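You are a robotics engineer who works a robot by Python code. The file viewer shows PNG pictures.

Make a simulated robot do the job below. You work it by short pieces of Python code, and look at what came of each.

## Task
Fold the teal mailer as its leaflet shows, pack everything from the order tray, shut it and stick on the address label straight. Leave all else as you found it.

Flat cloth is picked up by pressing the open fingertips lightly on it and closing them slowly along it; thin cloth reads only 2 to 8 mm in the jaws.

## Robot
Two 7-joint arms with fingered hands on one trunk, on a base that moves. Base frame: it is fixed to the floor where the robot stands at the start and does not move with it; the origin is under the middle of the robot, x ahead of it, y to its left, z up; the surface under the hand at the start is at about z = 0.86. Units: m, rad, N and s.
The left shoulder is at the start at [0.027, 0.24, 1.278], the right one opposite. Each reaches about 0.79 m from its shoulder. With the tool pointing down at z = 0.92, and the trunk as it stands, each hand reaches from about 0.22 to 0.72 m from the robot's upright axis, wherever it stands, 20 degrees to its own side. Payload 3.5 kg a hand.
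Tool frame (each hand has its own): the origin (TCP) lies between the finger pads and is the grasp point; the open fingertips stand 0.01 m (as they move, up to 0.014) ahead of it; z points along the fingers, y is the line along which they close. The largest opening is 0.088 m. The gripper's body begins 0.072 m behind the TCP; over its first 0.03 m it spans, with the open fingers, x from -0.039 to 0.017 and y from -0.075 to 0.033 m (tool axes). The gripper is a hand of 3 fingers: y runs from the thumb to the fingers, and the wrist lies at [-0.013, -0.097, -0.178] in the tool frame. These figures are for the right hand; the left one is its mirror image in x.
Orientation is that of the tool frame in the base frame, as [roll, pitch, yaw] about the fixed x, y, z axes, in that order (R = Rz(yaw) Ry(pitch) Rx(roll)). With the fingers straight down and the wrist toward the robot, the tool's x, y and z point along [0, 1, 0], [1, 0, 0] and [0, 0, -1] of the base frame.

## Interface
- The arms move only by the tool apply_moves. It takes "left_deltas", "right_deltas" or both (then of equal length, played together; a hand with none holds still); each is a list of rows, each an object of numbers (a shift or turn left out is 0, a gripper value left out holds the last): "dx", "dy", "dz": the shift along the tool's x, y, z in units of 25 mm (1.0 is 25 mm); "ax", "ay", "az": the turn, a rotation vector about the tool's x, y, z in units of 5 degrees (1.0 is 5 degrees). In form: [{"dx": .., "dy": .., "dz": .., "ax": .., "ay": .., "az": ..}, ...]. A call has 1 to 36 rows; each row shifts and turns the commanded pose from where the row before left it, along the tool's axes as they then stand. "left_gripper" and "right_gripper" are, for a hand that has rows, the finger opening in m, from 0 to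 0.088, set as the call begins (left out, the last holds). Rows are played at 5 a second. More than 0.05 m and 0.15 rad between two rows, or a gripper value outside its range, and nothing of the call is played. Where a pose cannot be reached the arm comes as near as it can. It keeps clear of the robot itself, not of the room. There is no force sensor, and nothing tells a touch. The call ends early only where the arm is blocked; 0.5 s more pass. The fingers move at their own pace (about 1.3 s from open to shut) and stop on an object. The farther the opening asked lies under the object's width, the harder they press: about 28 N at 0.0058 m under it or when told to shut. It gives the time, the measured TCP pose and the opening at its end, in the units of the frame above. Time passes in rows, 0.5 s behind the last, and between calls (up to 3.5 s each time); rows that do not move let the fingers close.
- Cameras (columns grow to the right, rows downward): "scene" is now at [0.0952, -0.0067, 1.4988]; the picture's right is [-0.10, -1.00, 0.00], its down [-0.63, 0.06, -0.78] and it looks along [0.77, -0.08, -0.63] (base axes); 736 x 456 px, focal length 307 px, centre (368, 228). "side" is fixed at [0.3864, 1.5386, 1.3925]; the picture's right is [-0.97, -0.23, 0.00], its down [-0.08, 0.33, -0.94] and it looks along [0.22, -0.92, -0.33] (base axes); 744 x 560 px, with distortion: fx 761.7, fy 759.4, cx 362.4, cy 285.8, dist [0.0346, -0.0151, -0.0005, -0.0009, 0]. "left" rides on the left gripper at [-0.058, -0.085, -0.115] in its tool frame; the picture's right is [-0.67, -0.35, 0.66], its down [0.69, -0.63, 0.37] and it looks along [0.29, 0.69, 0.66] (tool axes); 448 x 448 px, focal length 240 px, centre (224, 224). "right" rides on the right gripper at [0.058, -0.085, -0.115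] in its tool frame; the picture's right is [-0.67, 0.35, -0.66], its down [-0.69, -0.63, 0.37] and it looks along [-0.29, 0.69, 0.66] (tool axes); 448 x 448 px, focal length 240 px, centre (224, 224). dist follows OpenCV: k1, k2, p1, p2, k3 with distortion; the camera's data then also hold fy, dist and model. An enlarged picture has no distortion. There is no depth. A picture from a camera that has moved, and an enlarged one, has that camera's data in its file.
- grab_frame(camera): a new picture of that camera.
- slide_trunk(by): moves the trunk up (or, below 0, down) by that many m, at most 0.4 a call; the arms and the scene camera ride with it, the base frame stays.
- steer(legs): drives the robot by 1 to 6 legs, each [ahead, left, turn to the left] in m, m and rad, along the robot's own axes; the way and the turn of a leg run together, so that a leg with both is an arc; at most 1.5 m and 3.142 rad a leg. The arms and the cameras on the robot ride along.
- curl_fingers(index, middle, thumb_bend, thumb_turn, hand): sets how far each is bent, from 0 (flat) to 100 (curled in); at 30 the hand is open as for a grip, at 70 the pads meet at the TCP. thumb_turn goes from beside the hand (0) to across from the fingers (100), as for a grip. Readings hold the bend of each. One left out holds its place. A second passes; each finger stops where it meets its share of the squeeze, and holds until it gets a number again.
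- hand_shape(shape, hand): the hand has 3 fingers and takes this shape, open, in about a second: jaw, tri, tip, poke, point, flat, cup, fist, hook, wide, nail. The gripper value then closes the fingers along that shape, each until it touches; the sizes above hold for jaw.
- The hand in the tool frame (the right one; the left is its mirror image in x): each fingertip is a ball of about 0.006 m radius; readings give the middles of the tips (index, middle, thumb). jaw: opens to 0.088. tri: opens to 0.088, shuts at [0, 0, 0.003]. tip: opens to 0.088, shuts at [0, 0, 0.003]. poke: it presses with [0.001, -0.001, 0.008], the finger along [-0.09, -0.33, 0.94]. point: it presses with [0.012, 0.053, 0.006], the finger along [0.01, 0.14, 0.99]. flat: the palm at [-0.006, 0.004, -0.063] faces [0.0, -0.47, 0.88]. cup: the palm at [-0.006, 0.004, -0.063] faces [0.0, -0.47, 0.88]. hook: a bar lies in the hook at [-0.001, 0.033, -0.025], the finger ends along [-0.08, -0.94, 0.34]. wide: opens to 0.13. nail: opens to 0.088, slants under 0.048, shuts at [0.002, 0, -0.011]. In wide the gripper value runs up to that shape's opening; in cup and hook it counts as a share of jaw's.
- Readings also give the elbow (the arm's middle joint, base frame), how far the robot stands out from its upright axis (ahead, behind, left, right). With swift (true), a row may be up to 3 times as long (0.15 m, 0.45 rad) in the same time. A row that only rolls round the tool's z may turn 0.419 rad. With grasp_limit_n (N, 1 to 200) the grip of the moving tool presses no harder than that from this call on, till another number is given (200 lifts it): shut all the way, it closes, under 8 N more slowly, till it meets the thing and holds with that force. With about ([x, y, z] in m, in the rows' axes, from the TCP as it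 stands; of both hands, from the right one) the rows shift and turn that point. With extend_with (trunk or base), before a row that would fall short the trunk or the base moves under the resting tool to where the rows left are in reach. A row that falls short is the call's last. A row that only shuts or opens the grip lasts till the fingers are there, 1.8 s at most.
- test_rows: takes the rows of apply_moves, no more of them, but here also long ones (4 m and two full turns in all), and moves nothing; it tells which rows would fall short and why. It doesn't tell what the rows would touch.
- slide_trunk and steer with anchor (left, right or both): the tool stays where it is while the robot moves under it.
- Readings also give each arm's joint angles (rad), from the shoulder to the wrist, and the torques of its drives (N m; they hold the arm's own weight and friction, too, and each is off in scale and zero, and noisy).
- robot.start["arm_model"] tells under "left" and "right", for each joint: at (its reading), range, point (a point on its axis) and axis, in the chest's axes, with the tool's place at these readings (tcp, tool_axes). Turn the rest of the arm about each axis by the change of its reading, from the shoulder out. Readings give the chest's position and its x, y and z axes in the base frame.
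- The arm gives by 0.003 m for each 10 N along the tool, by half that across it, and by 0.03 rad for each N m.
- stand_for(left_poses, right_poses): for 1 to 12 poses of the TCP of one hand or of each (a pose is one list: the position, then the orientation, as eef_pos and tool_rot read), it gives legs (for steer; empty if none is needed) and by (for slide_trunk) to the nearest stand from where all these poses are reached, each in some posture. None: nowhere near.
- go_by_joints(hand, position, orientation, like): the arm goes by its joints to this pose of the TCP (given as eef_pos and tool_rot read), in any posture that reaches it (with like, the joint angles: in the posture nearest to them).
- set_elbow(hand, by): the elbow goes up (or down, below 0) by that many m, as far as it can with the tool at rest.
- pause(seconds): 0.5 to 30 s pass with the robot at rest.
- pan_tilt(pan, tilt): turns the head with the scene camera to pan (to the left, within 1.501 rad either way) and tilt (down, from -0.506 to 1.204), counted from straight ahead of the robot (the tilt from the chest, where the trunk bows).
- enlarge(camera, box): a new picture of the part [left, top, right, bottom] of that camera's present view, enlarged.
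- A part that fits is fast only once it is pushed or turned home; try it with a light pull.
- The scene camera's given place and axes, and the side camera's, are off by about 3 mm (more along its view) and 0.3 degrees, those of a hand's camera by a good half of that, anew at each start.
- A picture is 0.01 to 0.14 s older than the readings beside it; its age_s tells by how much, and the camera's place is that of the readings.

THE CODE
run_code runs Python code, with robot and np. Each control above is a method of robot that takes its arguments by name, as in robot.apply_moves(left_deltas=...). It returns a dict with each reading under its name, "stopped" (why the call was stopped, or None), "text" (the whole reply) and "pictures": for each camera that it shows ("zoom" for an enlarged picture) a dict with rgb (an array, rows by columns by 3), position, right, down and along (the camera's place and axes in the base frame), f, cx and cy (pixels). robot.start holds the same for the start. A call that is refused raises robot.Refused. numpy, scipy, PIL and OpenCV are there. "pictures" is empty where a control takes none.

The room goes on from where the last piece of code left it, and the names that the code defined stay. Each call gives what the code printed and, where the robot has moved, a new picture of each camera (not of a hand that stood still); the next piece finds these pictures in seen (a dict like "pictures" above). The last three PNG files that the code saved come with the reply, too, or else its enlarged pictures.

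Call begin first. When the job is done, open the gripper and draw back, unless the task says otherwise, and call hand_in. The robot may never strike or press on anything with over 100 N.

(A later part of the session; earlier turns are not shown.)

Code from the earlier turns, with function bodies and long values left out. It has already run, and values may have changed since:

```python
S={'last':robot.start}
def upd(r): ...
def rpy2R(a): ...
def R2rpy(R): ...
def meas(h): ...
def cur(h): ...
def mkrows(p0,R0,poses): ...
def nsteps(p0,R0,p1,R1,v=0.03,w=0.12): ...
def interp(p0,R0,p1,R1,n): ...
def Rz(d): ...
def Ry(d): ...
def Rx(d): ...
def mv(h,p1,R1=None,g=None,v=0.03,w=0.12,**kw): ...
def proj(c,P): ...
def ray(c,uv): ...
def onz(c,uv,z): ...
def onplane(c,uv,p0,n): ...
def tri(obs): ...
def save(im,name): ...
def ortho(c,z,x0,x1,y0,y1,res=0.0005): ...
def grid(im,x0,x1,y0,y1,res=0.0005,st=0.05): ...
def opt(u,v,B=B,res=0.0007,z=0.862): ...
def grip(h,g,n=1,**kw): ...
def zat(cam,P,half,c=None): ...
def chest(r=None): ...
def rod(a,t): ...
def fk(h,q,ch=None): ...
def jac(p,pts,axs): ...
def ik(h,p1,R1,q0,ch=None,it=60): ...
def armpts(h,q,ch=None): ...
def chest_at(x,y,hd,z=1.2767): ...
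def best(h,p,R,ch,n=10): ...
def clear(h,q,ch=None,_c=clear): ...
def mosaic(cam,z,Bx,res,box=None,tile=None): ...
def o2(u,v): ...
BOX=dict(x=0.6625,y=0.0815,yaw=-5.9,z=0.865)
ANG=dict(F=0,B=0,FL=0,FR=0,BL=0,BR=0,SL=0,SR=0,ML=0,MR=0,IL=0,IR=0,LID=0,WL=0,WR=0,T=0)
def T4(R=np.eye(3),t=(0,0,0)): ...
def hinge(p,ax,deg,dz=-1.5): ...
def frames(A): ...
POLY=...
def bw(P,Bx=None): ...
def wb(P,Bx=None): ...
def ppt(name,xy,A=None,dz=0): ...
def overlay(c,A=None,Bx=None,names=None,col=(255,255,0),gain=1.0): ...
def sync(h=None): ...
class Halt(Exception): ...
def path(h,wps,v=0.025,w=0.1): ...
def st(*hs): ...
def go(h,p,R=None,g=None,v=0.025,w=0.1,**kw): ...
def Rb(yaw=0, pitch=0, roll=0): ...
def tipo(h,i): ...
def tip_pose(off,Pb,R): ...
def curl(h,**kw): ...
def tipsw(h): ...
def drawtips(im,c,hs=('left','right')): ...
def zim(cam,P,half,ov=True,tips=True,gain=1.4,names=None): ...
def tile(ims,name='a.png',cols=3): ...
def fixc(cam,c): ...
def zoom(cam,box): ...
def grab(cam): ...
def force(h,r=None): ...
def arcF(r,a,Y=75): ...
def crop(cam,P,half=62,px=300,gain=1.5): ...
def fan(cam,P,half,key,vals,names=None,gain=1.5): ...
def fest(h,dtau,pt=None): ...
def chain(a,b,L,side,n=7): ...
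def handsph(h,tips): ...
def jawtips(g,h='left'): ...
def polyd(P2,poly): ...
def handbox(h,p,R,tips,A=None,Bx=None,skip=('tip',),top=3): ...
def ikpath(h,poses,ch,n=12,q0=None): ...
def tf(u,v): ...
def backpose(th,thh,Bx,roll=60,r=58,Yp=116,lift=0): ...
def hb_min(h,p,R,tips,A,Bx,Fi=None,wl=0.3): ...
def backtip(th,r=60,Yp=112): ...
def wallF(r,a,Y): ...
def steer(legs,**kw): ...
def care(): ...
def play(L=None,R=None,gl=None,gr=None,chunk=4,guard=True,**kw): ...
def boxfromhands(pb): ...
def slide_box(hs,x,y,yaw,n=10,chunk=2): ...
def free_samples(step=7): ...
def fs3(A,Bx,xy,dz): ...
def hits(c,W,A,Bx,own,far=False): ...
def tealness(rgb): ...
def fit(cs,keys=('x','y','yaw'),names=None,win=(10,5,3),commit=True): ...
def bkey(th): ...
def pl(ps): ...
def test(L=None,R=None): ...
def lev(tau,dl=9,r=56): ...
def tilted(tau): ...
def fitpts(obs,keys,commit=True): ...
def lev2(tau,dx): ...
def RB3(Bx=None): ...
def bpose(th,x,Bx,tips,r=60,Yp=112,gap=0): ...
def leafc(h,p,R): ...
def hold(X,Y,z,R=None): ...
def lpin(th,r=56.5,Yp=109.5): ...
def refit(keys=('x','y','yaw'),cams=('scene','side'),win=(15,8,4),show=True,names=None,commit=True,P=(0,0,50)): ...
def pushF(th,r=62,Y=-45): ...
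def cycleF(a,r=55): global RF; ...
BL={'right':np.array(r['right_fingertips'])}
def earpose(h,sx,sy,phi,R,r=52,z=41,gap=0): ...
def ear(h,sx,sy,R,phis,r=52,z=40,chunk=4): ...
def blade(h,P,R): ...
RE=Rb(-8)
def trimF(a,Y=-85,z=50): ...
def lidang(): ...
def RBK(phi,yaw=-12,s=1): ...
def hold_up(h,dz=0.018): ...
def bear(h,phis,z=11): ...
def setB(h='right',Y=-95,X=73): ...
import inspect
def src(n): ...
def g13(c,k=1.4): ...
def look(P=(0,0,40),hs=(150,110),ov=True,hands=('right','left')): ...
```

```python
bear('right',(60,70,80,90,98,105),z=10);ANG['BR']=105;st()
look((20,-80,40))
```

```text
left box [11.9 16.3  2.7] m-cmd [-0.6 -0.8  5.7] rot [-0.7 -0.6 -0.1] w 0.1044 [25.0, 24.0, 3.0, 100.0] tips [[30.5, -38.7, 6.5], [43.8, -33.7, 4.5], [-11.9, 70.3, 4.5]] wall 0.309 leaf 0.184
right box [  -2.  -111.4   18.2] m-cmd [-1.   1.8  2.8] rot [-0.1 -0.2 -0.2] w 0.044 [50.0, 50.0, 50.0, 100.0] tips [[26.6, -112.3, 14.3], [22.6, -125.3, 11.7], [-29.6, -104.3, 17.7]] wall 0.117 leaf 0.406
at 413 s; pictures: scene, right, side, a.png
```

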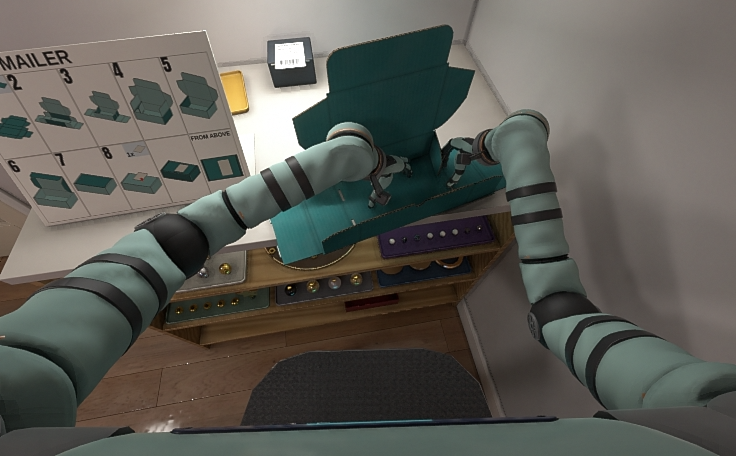

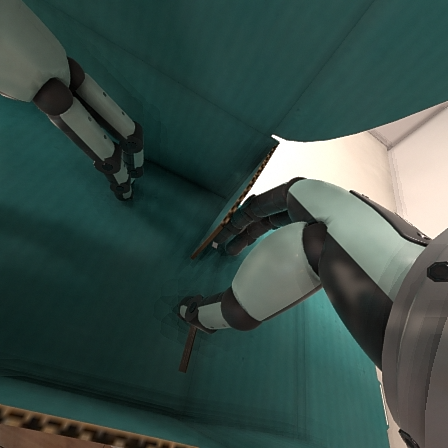

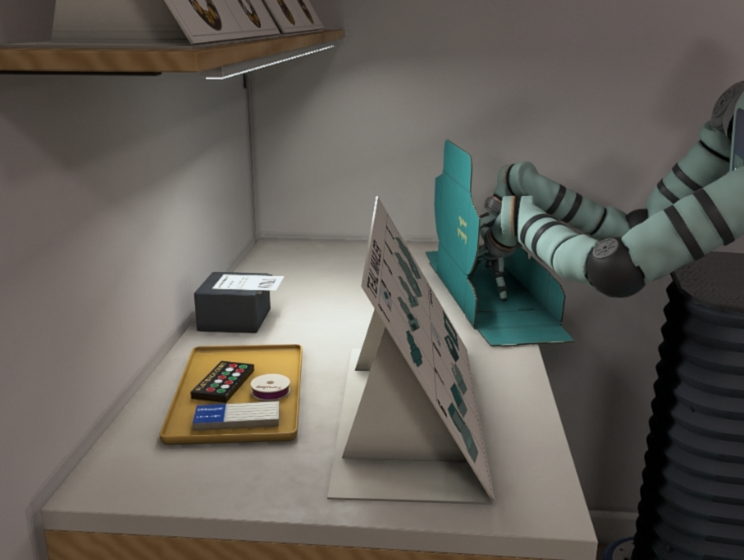

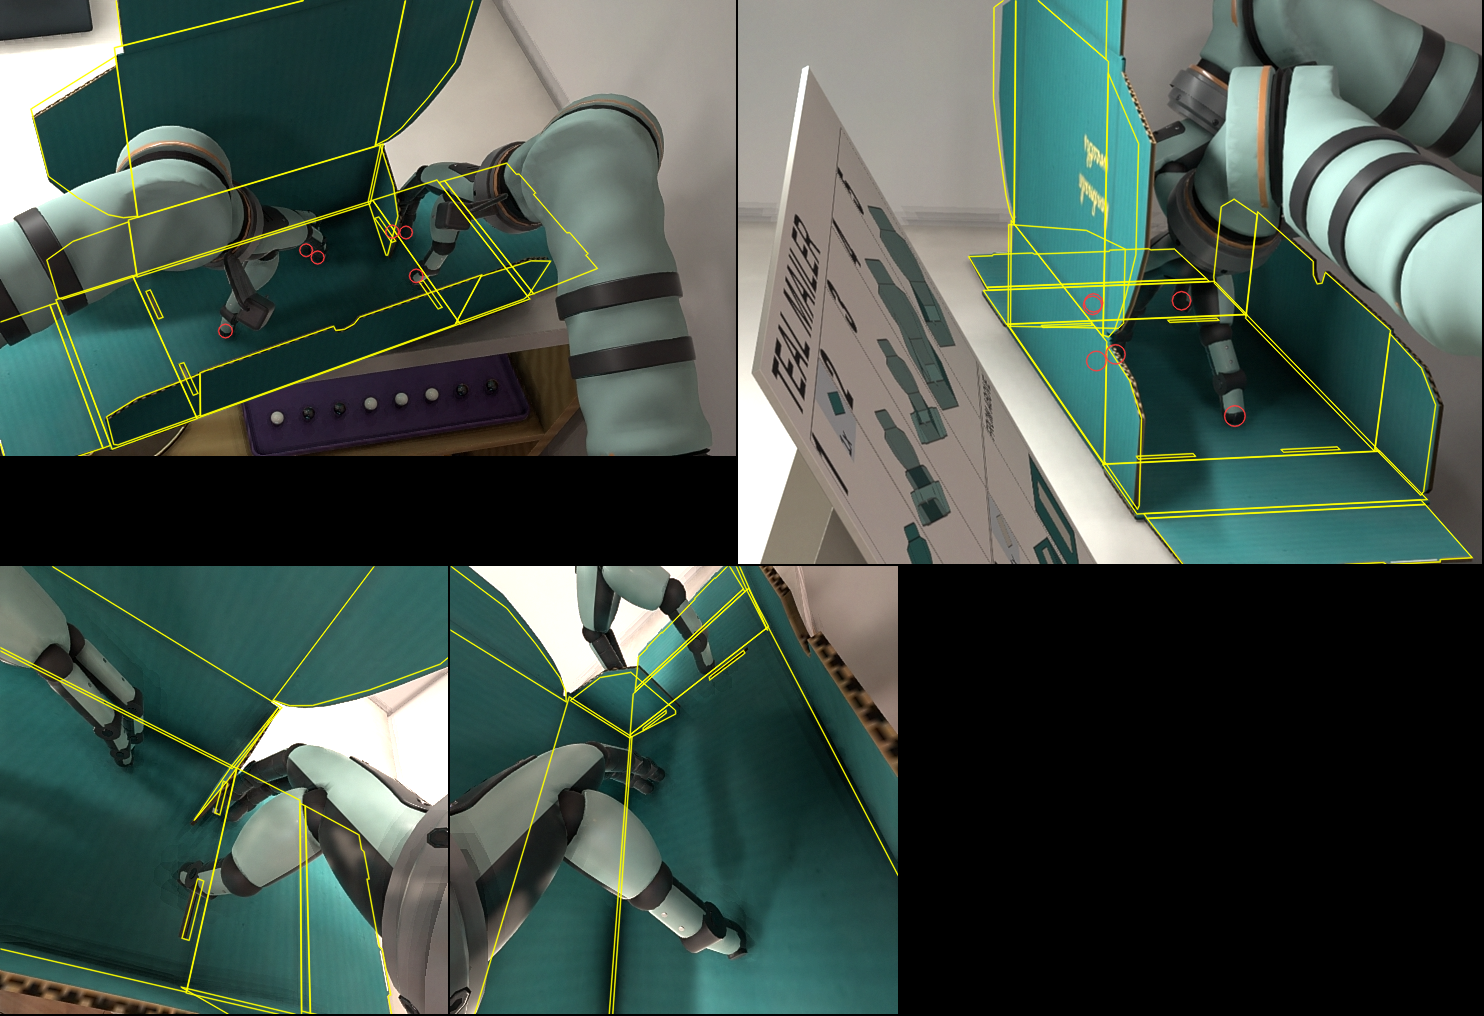

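```python
bear('right',(113,120,127),z=10);ANG['BR']=127;st('right')
i1=fan('scene',[50,-100,40],70,'BR',(127,135,143))
c=grab('left');i3=overlay(c,gain=1.5,names=['BR','B'])
bear('right',(110,95,80,70),z=12);st('right')
i2=fan('scene',[50,-100,40],70,'BR',(80,90,100))
c=grab('left');i4=overlay(c,A=dict(ANG,BR=90),gain=1.5,names=['BR','B'])
tile([i1,i2,i3,i4],cols=2)
```

```text
right box [  2.2 -89.8  16.4] m-cmd [-1.3  2.4  1. ] rot [-0.1 -0.2 -0.2] w 0.0442 [50.0, 50.0, 50.0, 100.0] tips [[30.7, -90.5, 13.5], [26.8, -103.7, 9.9], [-25.4, -82.7, 15.9]] wall 0.114 leaf 0.387
right box [   6.8 -141.6   20. ] m-cmd [-1.9  1.7  2.6] rot [-0.1 -0.1 -0.1] w 0.0448 [49.0, 50.0, 50.0, 100.0] tips [[36.5, -142.1, 15.8], [31.5, -155.4, 13.4], [-20.8, -134.5, 19.6]] wall 0.087 leaf 0.428
at 416 s; pictures: scene, right, side, a.png
```

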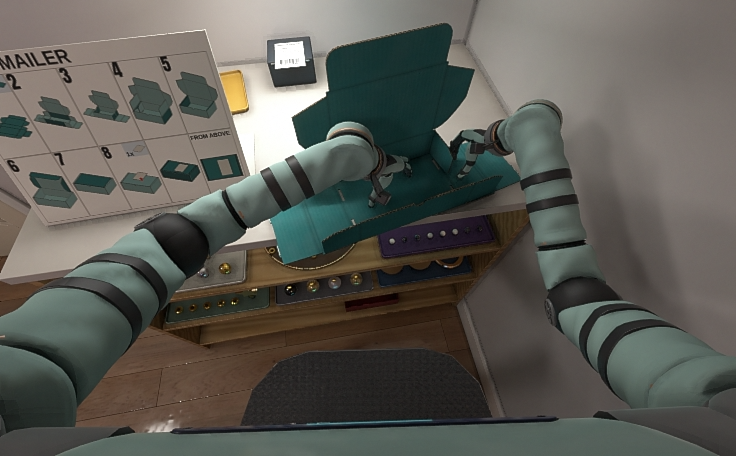

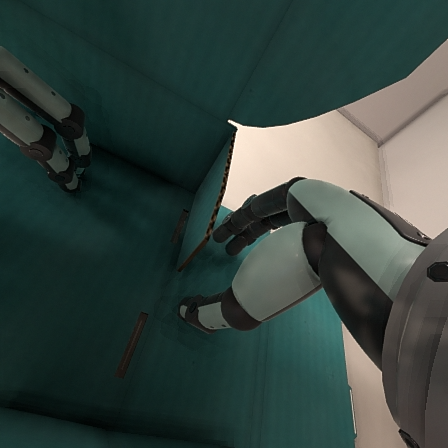

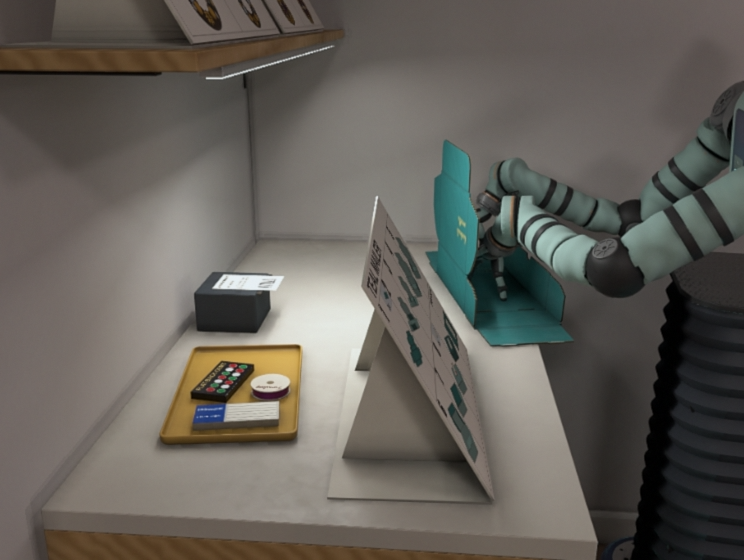

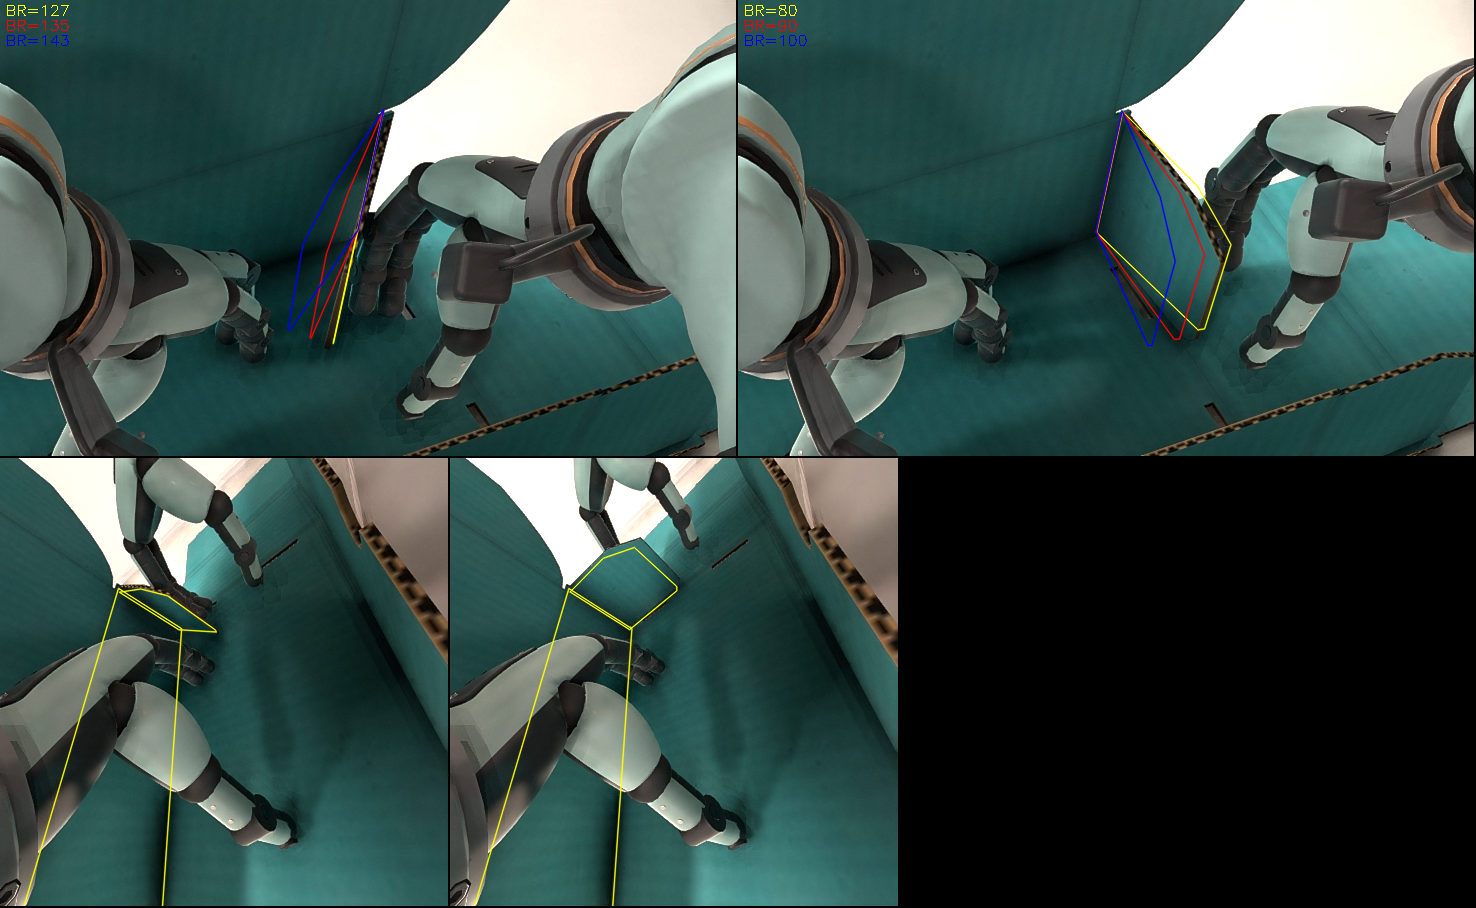

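```python
bear('right',(85,100,112,122,128,132.5),z=10);st('right')
i1=fan('scene',[50,-100,40],70,'BR',(127,135,143))
bear('right',(115,95,80,70),z=12);st('right')
ANG['BR']=89
refit(('x','y','yaw','F','B'),show=False)
i2=fan('scene',[50,-100,40],70,'BR',(85,90,95))
c=grab('right');i4=overlay(c,A=dict(ANG,BR=90),gain=1.5,names=['BR','B','base'])
tile([i1,i2,i4],cols=2)
```

```text
right box [  2.4 -85.1  18.4] m-cmd [-3.3  1.4  3. ] rot [-0.1 -0.2 -0.3] w 0.044 [50.0, 50.0, 50.0, 100.0] tips [[30.4, -84.8, 14.2], [27.0, -99.0, 11.8], [-25.2, -77.9, 17.9]] wall 0.115 leaf 0.383
right box [   6.9 -141.9   19.4] m-cmd [-1.7  1.4  2. ] rot [-0.1 -0.2 -0.2] w 0.0446 [50.0, 50.0, 50.0, 100.0] tips [[36.7, -142.9, 16.8], [31.5, -155.8, 12.8], [-20.7, -134.8, 18.9]] wall 0.087 leaf 0.428
fit {'x': 0.4808, 'y': 0.0538, 'yaw': 20.7, 'F': 87.4, 'B': 89.3} med res mm 0.61 {'base': 2, 'F': 26, 'LID': 4, 'T': 10, 'BL': 9, 'FL': 29, 'SL': 20, 'IL': 63, 'WL': 37, 'BR': 8, 'FR': 11, 'SR': 20, 'IR': 35, 'WR': 51}
at 419 s; pictures: scene, side, a.png
```

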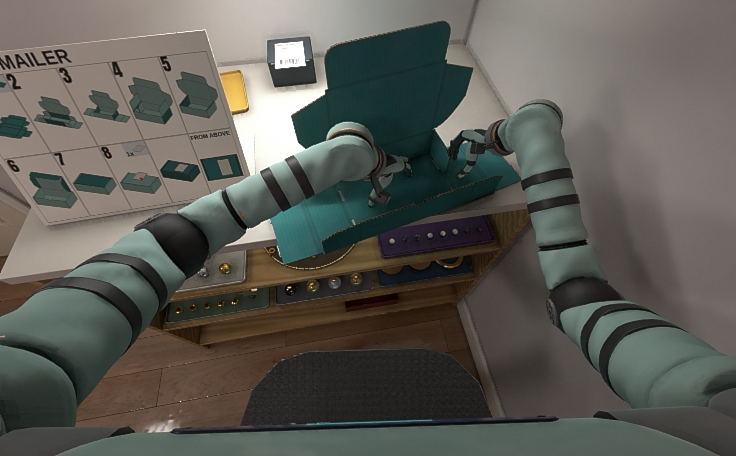

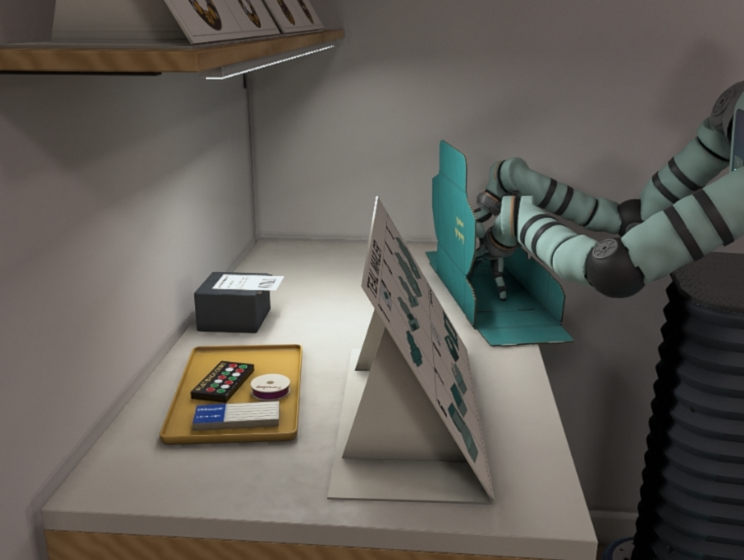

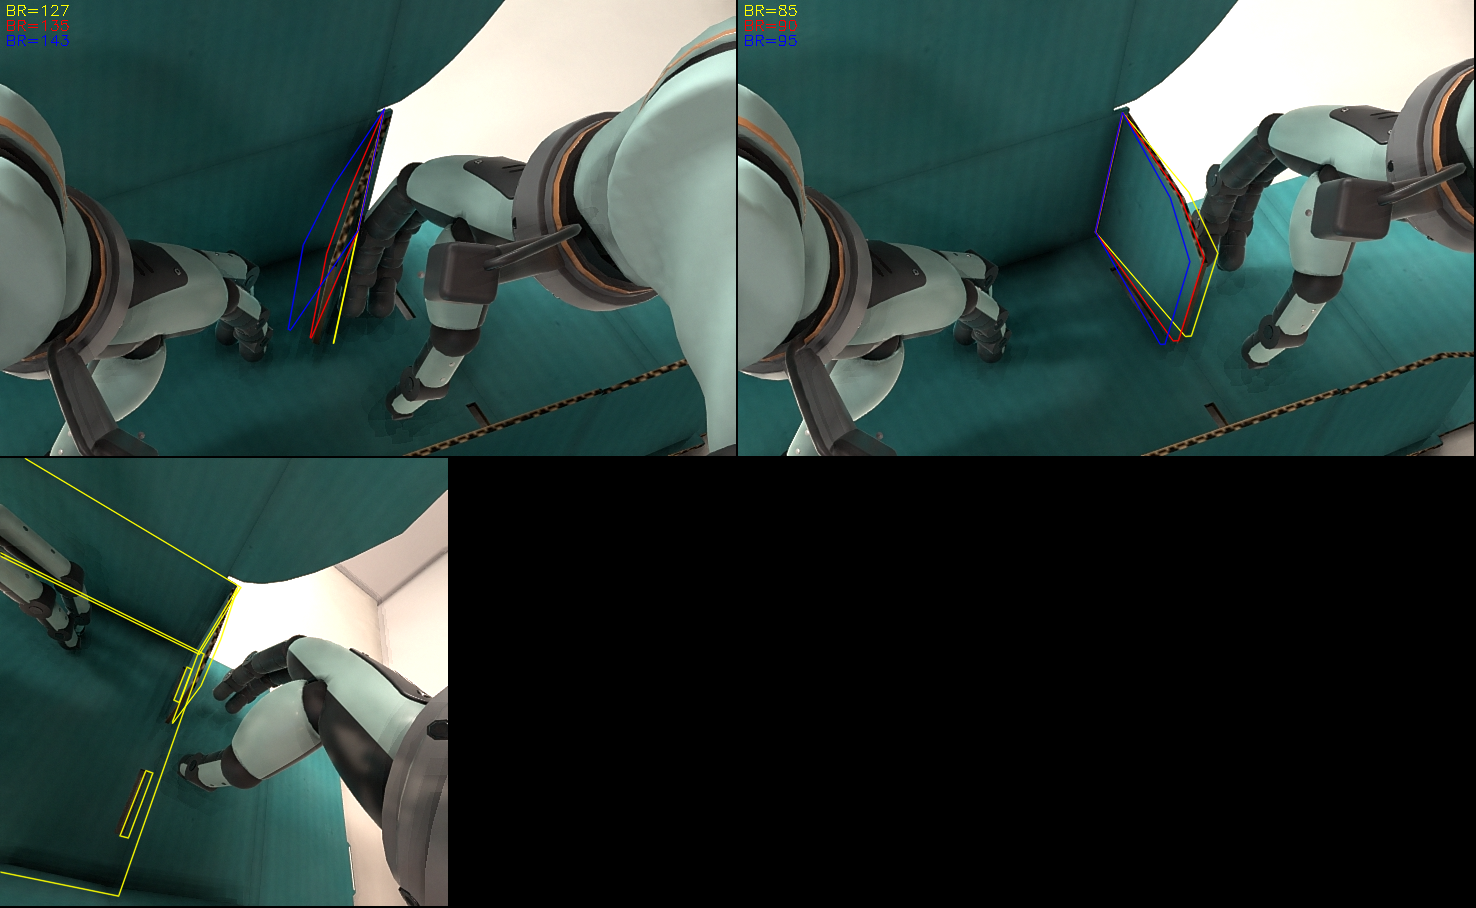

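```python
ANG['BR']=90.5
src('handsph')
print(np.round(Rz(-BOX['yaw'])@RE,2))
for g in (0.045,0.088):
    C,r,nm=handsph('right',jawtips(g,'right'))
    print(g);print([(n,(c*1000).round().tolist(),round(x*1000)) for c,x,n in zip(C,r,nm) if n in('tip','fdist','fing','palm','thumb','tdist')][:60])
z=zat('left',tipsw('right').mean(0)+[0,0,0.04],70);save(g13(z,1.5),'a.png')
```

```text
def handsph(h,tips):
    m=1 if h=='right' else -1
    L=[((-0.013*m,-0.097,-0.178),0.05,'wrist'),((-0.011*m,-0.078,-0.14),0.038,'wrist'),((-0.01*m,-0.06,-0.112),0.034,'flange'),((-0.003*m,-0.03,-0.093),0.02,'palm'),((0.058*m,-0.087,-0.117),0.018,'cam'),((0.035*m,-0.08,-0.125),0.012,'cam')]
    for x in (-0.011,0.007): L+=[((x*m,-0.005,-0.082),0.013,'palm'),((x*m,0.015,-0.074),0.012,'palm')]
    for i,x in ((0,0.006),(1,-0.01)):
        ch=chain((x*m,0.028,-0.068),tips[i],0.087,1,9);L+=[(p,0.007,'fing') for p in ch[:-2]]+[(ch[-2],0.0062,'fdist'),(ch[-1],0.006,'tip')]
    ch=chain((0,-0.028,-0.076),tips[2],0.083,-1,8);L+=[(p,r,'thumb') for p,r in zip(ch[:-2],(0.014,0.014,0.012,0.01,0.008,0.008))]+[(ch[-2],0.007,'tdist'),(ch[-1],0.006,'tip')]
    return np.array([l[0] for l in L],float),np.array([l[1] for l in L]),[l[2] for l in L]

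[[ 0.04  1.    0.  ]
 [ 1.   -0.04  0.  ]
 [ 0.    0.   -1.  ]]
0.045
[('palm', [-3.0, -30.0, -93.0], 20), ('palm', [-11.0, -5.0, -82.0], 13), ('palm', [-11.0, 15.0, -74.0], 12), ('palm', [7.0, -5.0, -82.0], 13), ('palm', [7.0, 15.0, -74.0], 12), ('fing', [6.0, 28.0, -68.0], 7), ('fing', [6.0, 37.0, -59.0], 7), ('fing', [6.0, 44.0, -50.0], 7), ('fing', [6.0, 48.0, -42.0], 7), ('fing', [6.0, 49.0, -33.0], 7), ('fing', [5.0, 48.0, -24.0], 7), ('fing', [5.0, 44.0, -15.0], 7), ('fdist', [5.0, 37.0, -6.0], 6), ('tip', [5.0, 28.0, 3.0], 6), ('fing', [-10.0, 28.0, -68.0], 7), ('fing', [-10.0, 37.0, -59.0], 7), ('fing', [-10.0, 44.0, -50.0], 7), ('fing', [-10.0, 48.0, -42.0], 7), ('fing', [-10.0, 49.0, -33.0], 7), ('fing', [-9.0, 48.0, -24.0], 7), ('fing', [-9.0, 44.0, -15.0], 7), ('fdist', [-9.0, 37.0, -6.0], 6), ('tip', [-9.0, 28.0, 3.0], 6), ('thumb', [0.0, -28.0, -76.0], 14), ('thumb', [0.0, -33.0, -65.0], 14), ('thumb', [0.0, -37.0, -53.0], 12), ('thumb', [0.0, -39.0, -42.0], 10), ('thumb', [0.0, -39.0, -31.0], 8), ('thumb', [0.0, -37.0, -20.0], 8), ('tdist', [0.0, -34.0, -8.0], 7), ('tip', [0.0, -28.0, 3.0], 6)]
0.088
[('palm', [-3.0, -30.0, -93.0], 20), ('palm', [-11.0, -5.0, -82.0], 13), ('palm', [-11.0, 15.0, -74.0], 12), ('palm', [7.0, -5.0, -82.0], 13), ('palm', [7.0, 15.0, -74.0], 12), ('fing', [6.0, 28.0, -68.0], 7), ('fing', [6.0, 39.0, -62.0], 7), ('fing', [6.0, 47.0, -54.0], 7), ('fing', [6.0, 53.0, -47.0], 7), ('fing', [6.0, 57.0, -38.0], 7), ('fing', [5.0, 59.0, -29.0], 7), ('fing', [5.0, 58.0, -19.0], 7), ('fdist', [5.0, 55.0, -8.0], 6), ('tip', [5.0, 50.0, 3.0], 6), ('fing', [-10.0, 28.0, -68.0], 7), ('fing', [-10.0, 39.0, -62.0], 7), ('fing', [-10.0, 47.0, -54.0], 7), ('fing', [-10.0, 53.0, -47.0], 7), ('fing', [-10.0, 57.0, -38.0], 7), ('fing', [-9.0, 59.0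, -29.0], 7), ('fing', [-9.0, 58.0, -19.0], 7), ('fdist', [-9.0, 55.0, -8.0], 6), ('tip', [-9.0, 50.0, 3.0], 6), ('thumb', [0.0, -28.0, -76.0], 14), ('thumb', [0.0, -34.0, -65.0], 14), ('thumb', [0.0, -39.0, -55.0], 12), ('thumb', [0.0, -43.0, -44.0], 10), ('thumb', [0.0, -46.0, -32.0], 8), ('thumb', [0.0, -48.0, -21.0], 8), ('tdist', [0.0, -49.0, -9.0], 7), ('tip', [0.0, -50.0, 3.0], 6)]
at 419 s; pictures: a.png
```

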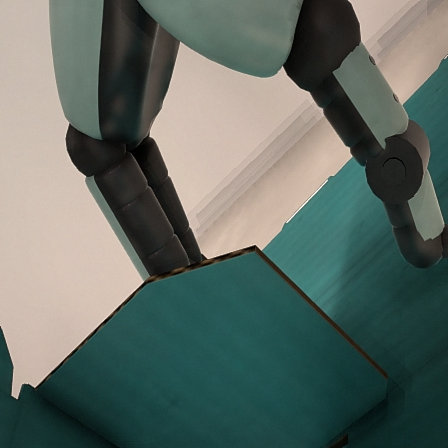

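```python
def tearpose(h,sx,sy,phi,R,r=55,z=10,gap=0,tip=None):
    tip=BL[h][2] if tip is None else tip
    H=np.array([sx*79.7,sy*120.2]);f=np.radians(phi)
    d=np.array([-sx*np.sin(f),sy*np.cos(f)]);n=np.array([sx*np.cos(f),sy*np.sin(f)])
    q=H+d*r+n*(7.5+gap)
    return bw([q[0],q[1],z])-R@tip,R
def RFT(phi,s=1): return Rb(s*np.interp(phi,[0,50,95],[-12,-15,-30]),6,s*np.interp(phi,[0,80],[0,18]))
for f in (-8,0,15,30,45,60,75,90,100):
    p,R=tearpose('right',-1,-1,f,RFT(f))
    print(f,wb(p).round(0),wb(p+BL['right']@R.T).round(0).tolist(),handbox('right',p,R,BL['right'],A=dict(ANG,FR=max(f,0)),top=4))
p0,R0=tearpose('right',-1,-1,-8,RFT(-8),r=58)
pa=bw([0,-160,35]);pb=bw([0,-165,95]);pc=p0+[0,0,0.082]
P=path('right',[(pa,None),(pb,None),(pc,R0),(p0,R0)])
test(R=P+[tearpose('right',-1,-1,f,RFT(f)) for f in (0,15,30,45,60,75,90,100)])
```

```text
-8 [ -67. -180.   15.] [[-39.0, -181.0, 14.0], [-43.0, -195.0, 15.0], [-95.0, -174.0, 10.0]] [('FR:thumb', 11), ('FR:tdist', 12), ('table:tdist', 17), ('FR:palm', 17)]
0 [ -60. -182.   15.] [[-31.0, -183.0, 14.0], [-35.0, -197.0, 15.0], [-87.0, -175.0, 10.0]] [('FR:tdist', 5), ('FR:thumb', 5), ('table:tdist', 17), ('SR:tdist', 18)]
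15 [ -46. -182.   15.] [[-17.0, -184.0, 14.0], [-21.0, -197.0, 14.0], [-73.0, -175.0, 10.0]] [('FR:tdist', 5), ('FR:thumb', 5), ('SR:tdist', 13), ('table:tdist', 16)]
30 [ -32. -179.   15.] [[-3.0, -181.0, 14.0], [-7.0, -194.0, 14.0], [-59.0, -172.0, 10.0]] [('FR:tdist', 4), ('FR:thumb', 7), ('SR:tdist', 13), ('table:tdist', 16)]
45 [ -19. -172.   15.] [[9.0, -174.0, 15.0], [5.0, -188.0, 13.0], [-46.0, -164.0, 10.0]] [('FR:tdist', 4), ('FR:thumb', 7), ('SR:tdist', 13), ('table:tdist', 16)]
60 [ -10. -164.   15.] [[19.0, -168.0, 15.0], [14.0, -181.0, 13.0], [-36.0, -154.0, 10.0]] [('FR:tdist', 3), ('FR:thumb', 5), ('SR:tdist', 13), ('SR:fdist', 16)]
75 [  -3. -154.   15.] [[25.0, -160.0, 15.0], [19.0, -172.0, 12.0], [-29.0, -142.0, 10.0]] [('FR:tdist', 1), ('FR:thumb', 3), ('SR:tdist', 13), ('SR:fdist', 15)]
90 [  -1. -142.   15.] [[27.0, -150.0, 15.0], [20.0, -162.0, 12.0], [-25.0, -128.0, 10.0]] [('FR:thumb', -1), ('FR:tdist', -1), ('SR:tdist', 13), ('base:tdist', 13)]
100 [  -1. -133.   15.] [[27.0, -142.0, 15.0], [19.0, -154.0, 12.0], [-24.0, -118.0, 10.0]] [('FR:thumb', -4), ('FR:tdist', -3), ('F:flange', 8), ('FR:flange', 10)]
every row is in reach
at 419 s; pictures: scene, side
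```

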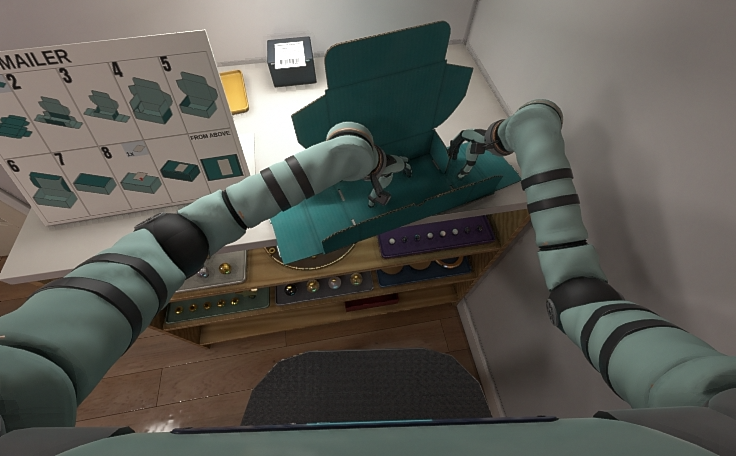

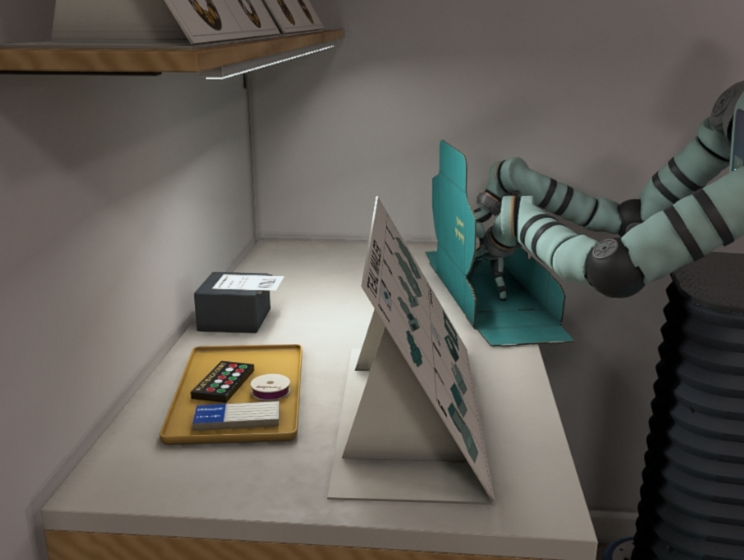

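```python
def RFT(phi,s=1): return Rb(s*np.interp(phi,[0,50,95],[-12,-12,-22]),np.interp(phi,[0,60],[6,2]),s*np.interp(phi,[0,80],[0,18]))
def fear(h,phis,z=10):
    s=1 if h=='right' else -1
    P=[tearpose(h,-1,-s,f,RFT(f,s=s),r=np.interp(f,[0,60],[58,54]),z=z) for f in phis]
    return play(**{'L' if h=='left' else 'R':P},chunk=4)
p0,R0=tearpose('right',-1,-1,-8,RFT(-8),r=58)
P=path('right',[(pa,None),(pb,None),(p0+[0,0,0.082],R0)])
play(R=P);st('right')
play(R=path('right',[(p0,R0)],v=0.015));st('right')
fear('right',(0,8,16,24,30));ANG['FR']=30;st('right')
look((-40,-110,40),hs=(90,90))
```

```text
right box [ -70.2 -178.6   97.6] m-cmd [-3.7  3.3  0.5] rot [-0.1 -0.4 -0.1] w 0.0446 [50.0, 50.0, 50.0, 100.0] tips [[-40.4, -180.1, 98.3], [-45.3, -193.5, 97.8], [-97.5, -172.2, 92.4]] wall 0.053 leaf 0.49
right box [ -68.4 -180.3   16.7] m-cmd [-1.4  2.4  1.6] rot [-0.  -0.2 -0. ] w 0.0446 [50.0, 50.0, 50.0, 100.0] tips [[-38.5, -181.7, 17.4], [-43.5, -195.2, 16.8], [-95.6, -173.8, 11.5]] wall 0.064 leaf 0.471
right box [ -31.  -177.6   15. ] m-cmd [-0.8  1.4  1. ] rot [-0.1 -0.2 -0.1] w 0.0473 [50.0, 50.0, 45.0, 100.0] tips [[-1.2, -178.8, 15.2], [-6.0, -192.2, 13.0], [-60.0, -171.4, 9.2]] wall 0.068 leaf 0.461
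at 426 s; pictures: scene, right, side, a.png
```

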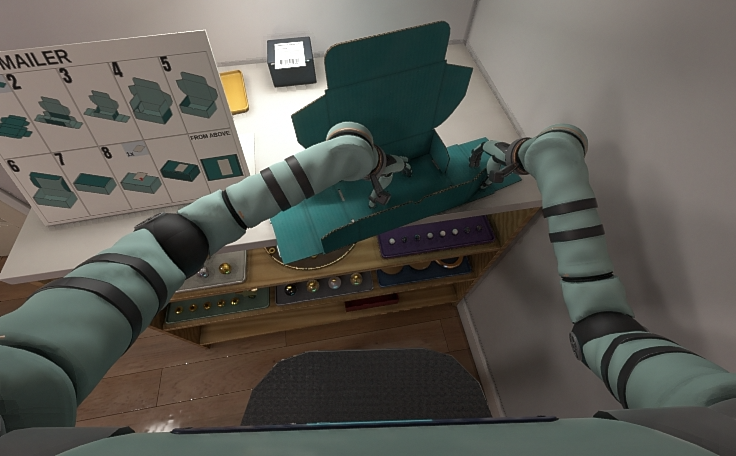

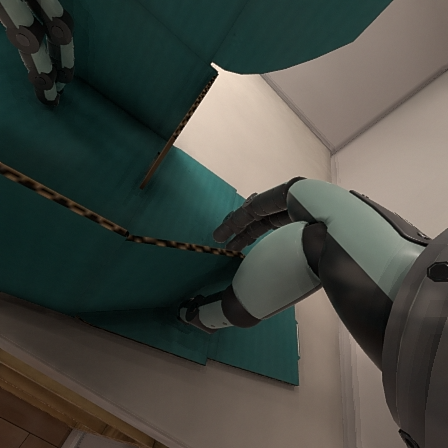

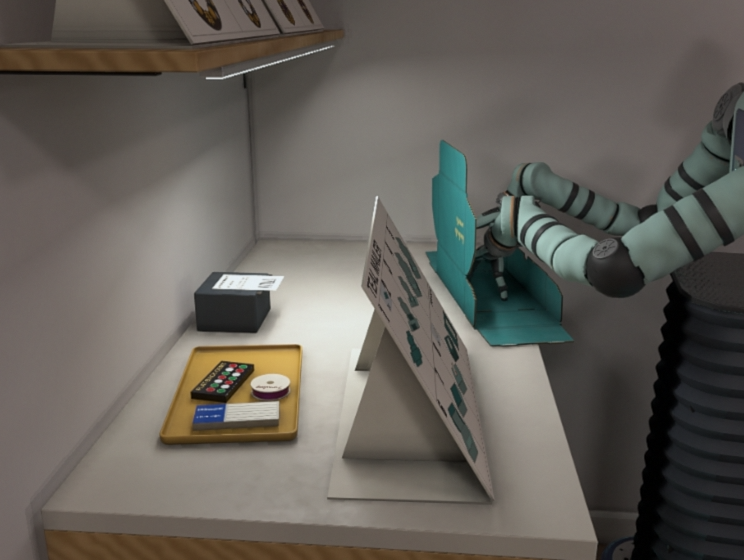

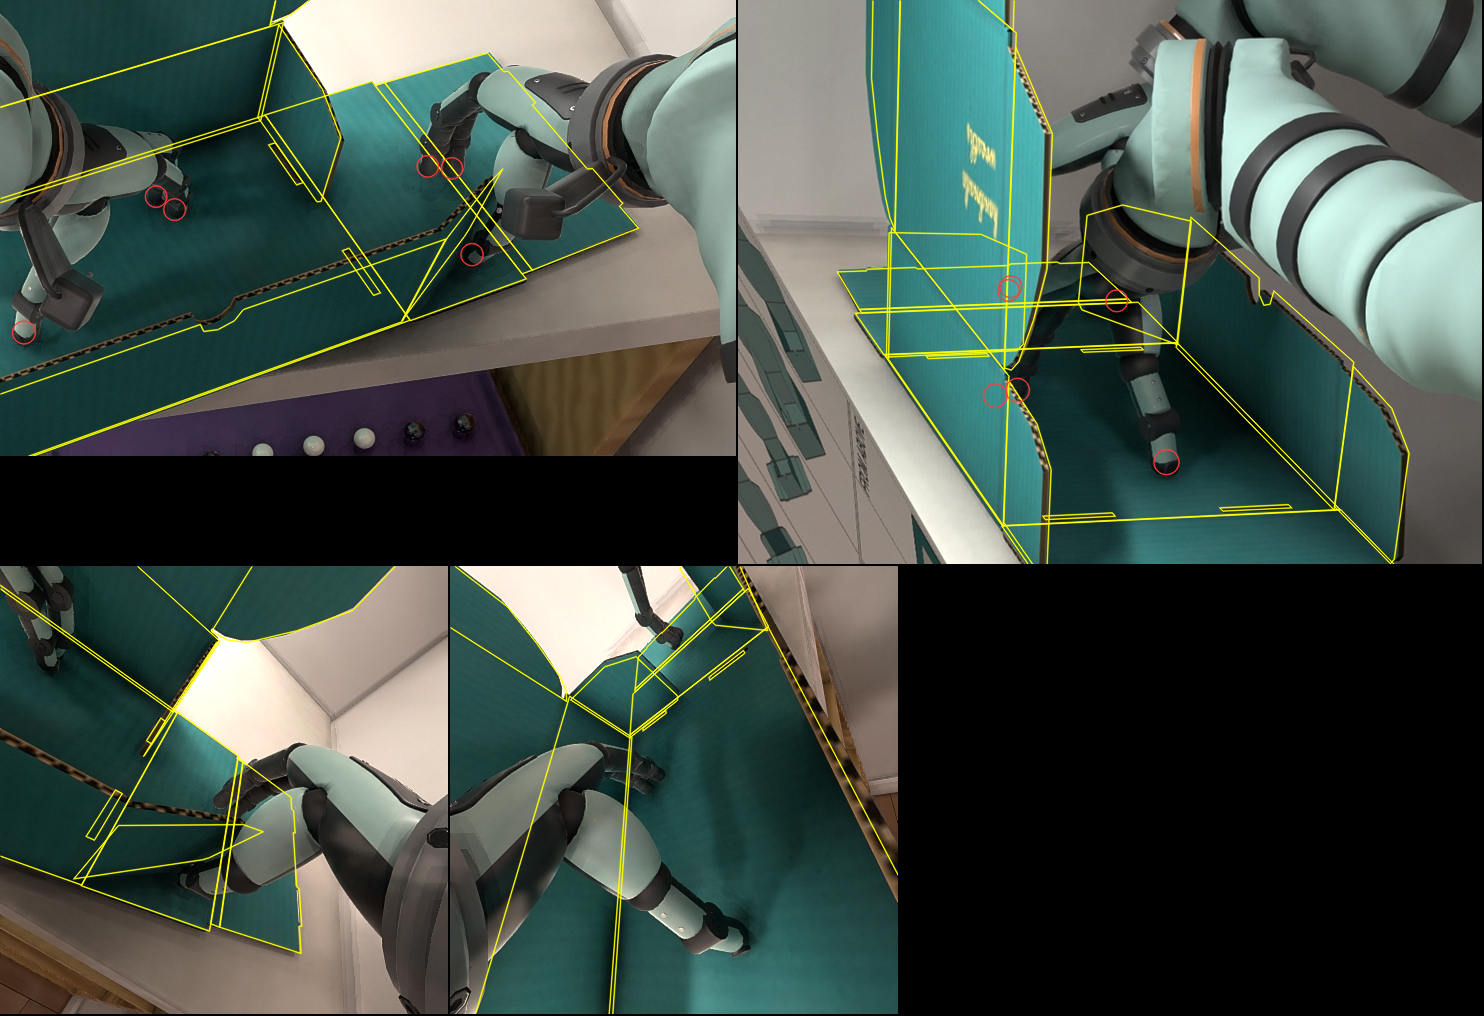

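```python
fear('right',(38,46,54,62,68));ANG['FR']=68;st('right')
refit(('F',),show=False)
look((-40,-110,40),hs=(90,90))
```

```text
right box [  -5.8 -154.2   12.9] m-cmd [-1.   1.8  0. ] rot [ 0.3 -0.2 -0. ] w 0.0446 [50.0, 50.0, 50.0, 100.0] tips [[23.9, -157.2, 12.9], [18.3, -169.7, 8.6], [-33.3, -146.1, 9.6]] wall 0.077 leaf 0.442
fit {'F': 91.7} med res mm 0.6 {'base': 2, 'F': 25, 'LID': 4, 'T': 10, 'BL': 9, 'FL': 28, 'SL': 20, 'IL': 62, 'WL': 36, 'BR': 8, 'FR': 3, 'SR': 25, 'IR': 27, 'WR': 51}
at 428 s; pictures: scene, right, side, a.png
```

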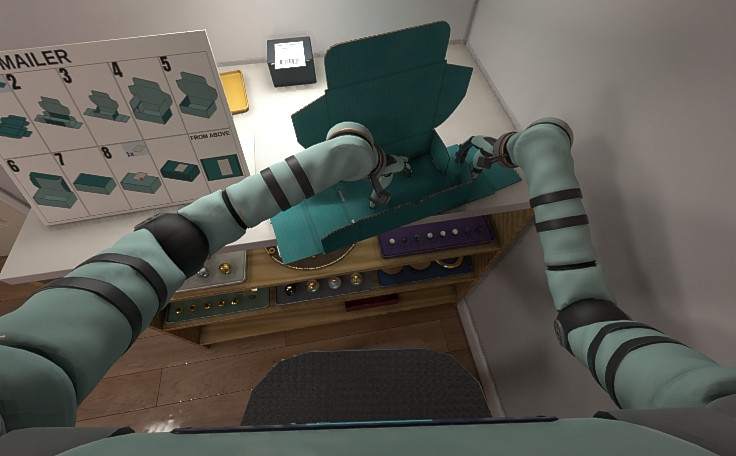

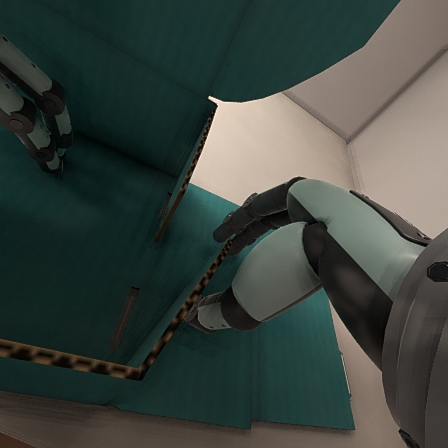

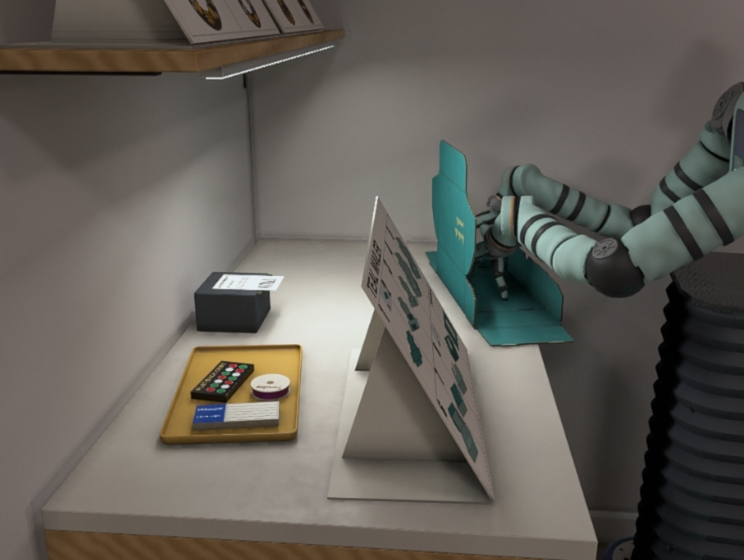

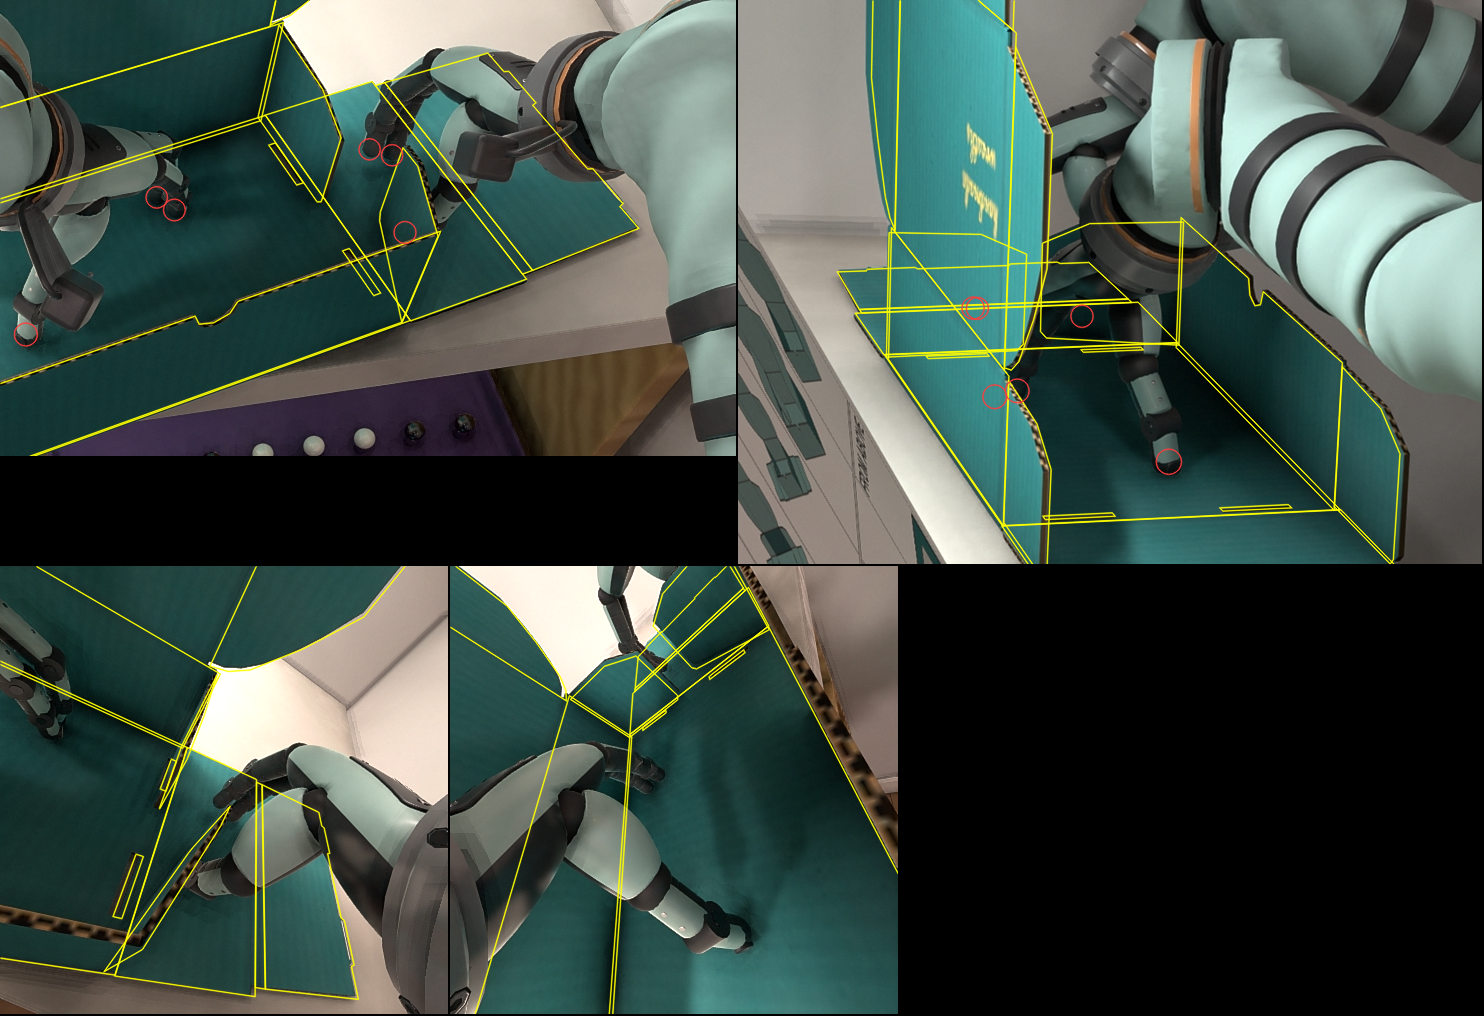

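```python
fear('right',(76,84,92,99));ANG['FR']=100;st('right')
refit(('F',),show=False)
i1=fan('scene',[-40,-110,40],70,'FR',(95,103,111));c=grab('left');i3=overlay(c,gain=1.5,names=['FR','F'])
fear('right',(85,70,55,42),z=13);ANG['FR']=62
refit(('F',),show=False)
i2=fan('scene',[-40,-110,40],70,'FR',(52,62,72));c=grab('left');i4=overlay(c,gain=1.5,names=['FR','F'])
tile([i1,i2,i3,i4],cols=2)
```

```text
right box [  -0.5 -127.9   13.9] m-cmd [-2.1  2.4  1.1] rot [-0.1 -0.   0.1] w 0.0449 [50.0, 50.0, 53.0, 100.0] tips [[28.8, -133.9, 14.0], [22.0, -145.6, 9.2], [-24.9, -115.6, 10.4]] wall 0.109 leaf 0.41
fit {'F': 91.5} med res mm 0.59 {'base': 2, 'F': 25, 'LID': 4, 'T': 10, 'BL': 9, 'FL': 28, 'SL': 20, 'IL': 63, 'WL': 37, 'BR': 8, 'SR': 21, 'IR': 20, 'WR': 51}
fit {'F': 91.6} med res mm 0.61 {'base': 2, 'F': 24, 'LID': 4, 'T': 10, 'BL': 9, 'FL': 28, 'SL': 20, 'IL': 62, 'WL': 37, 'BR': 8, 'FR': 3, 'SR': 25, 'IR': 31, 'WR': 51}
at 430 s; pictures: scene, right, side, a.png
```

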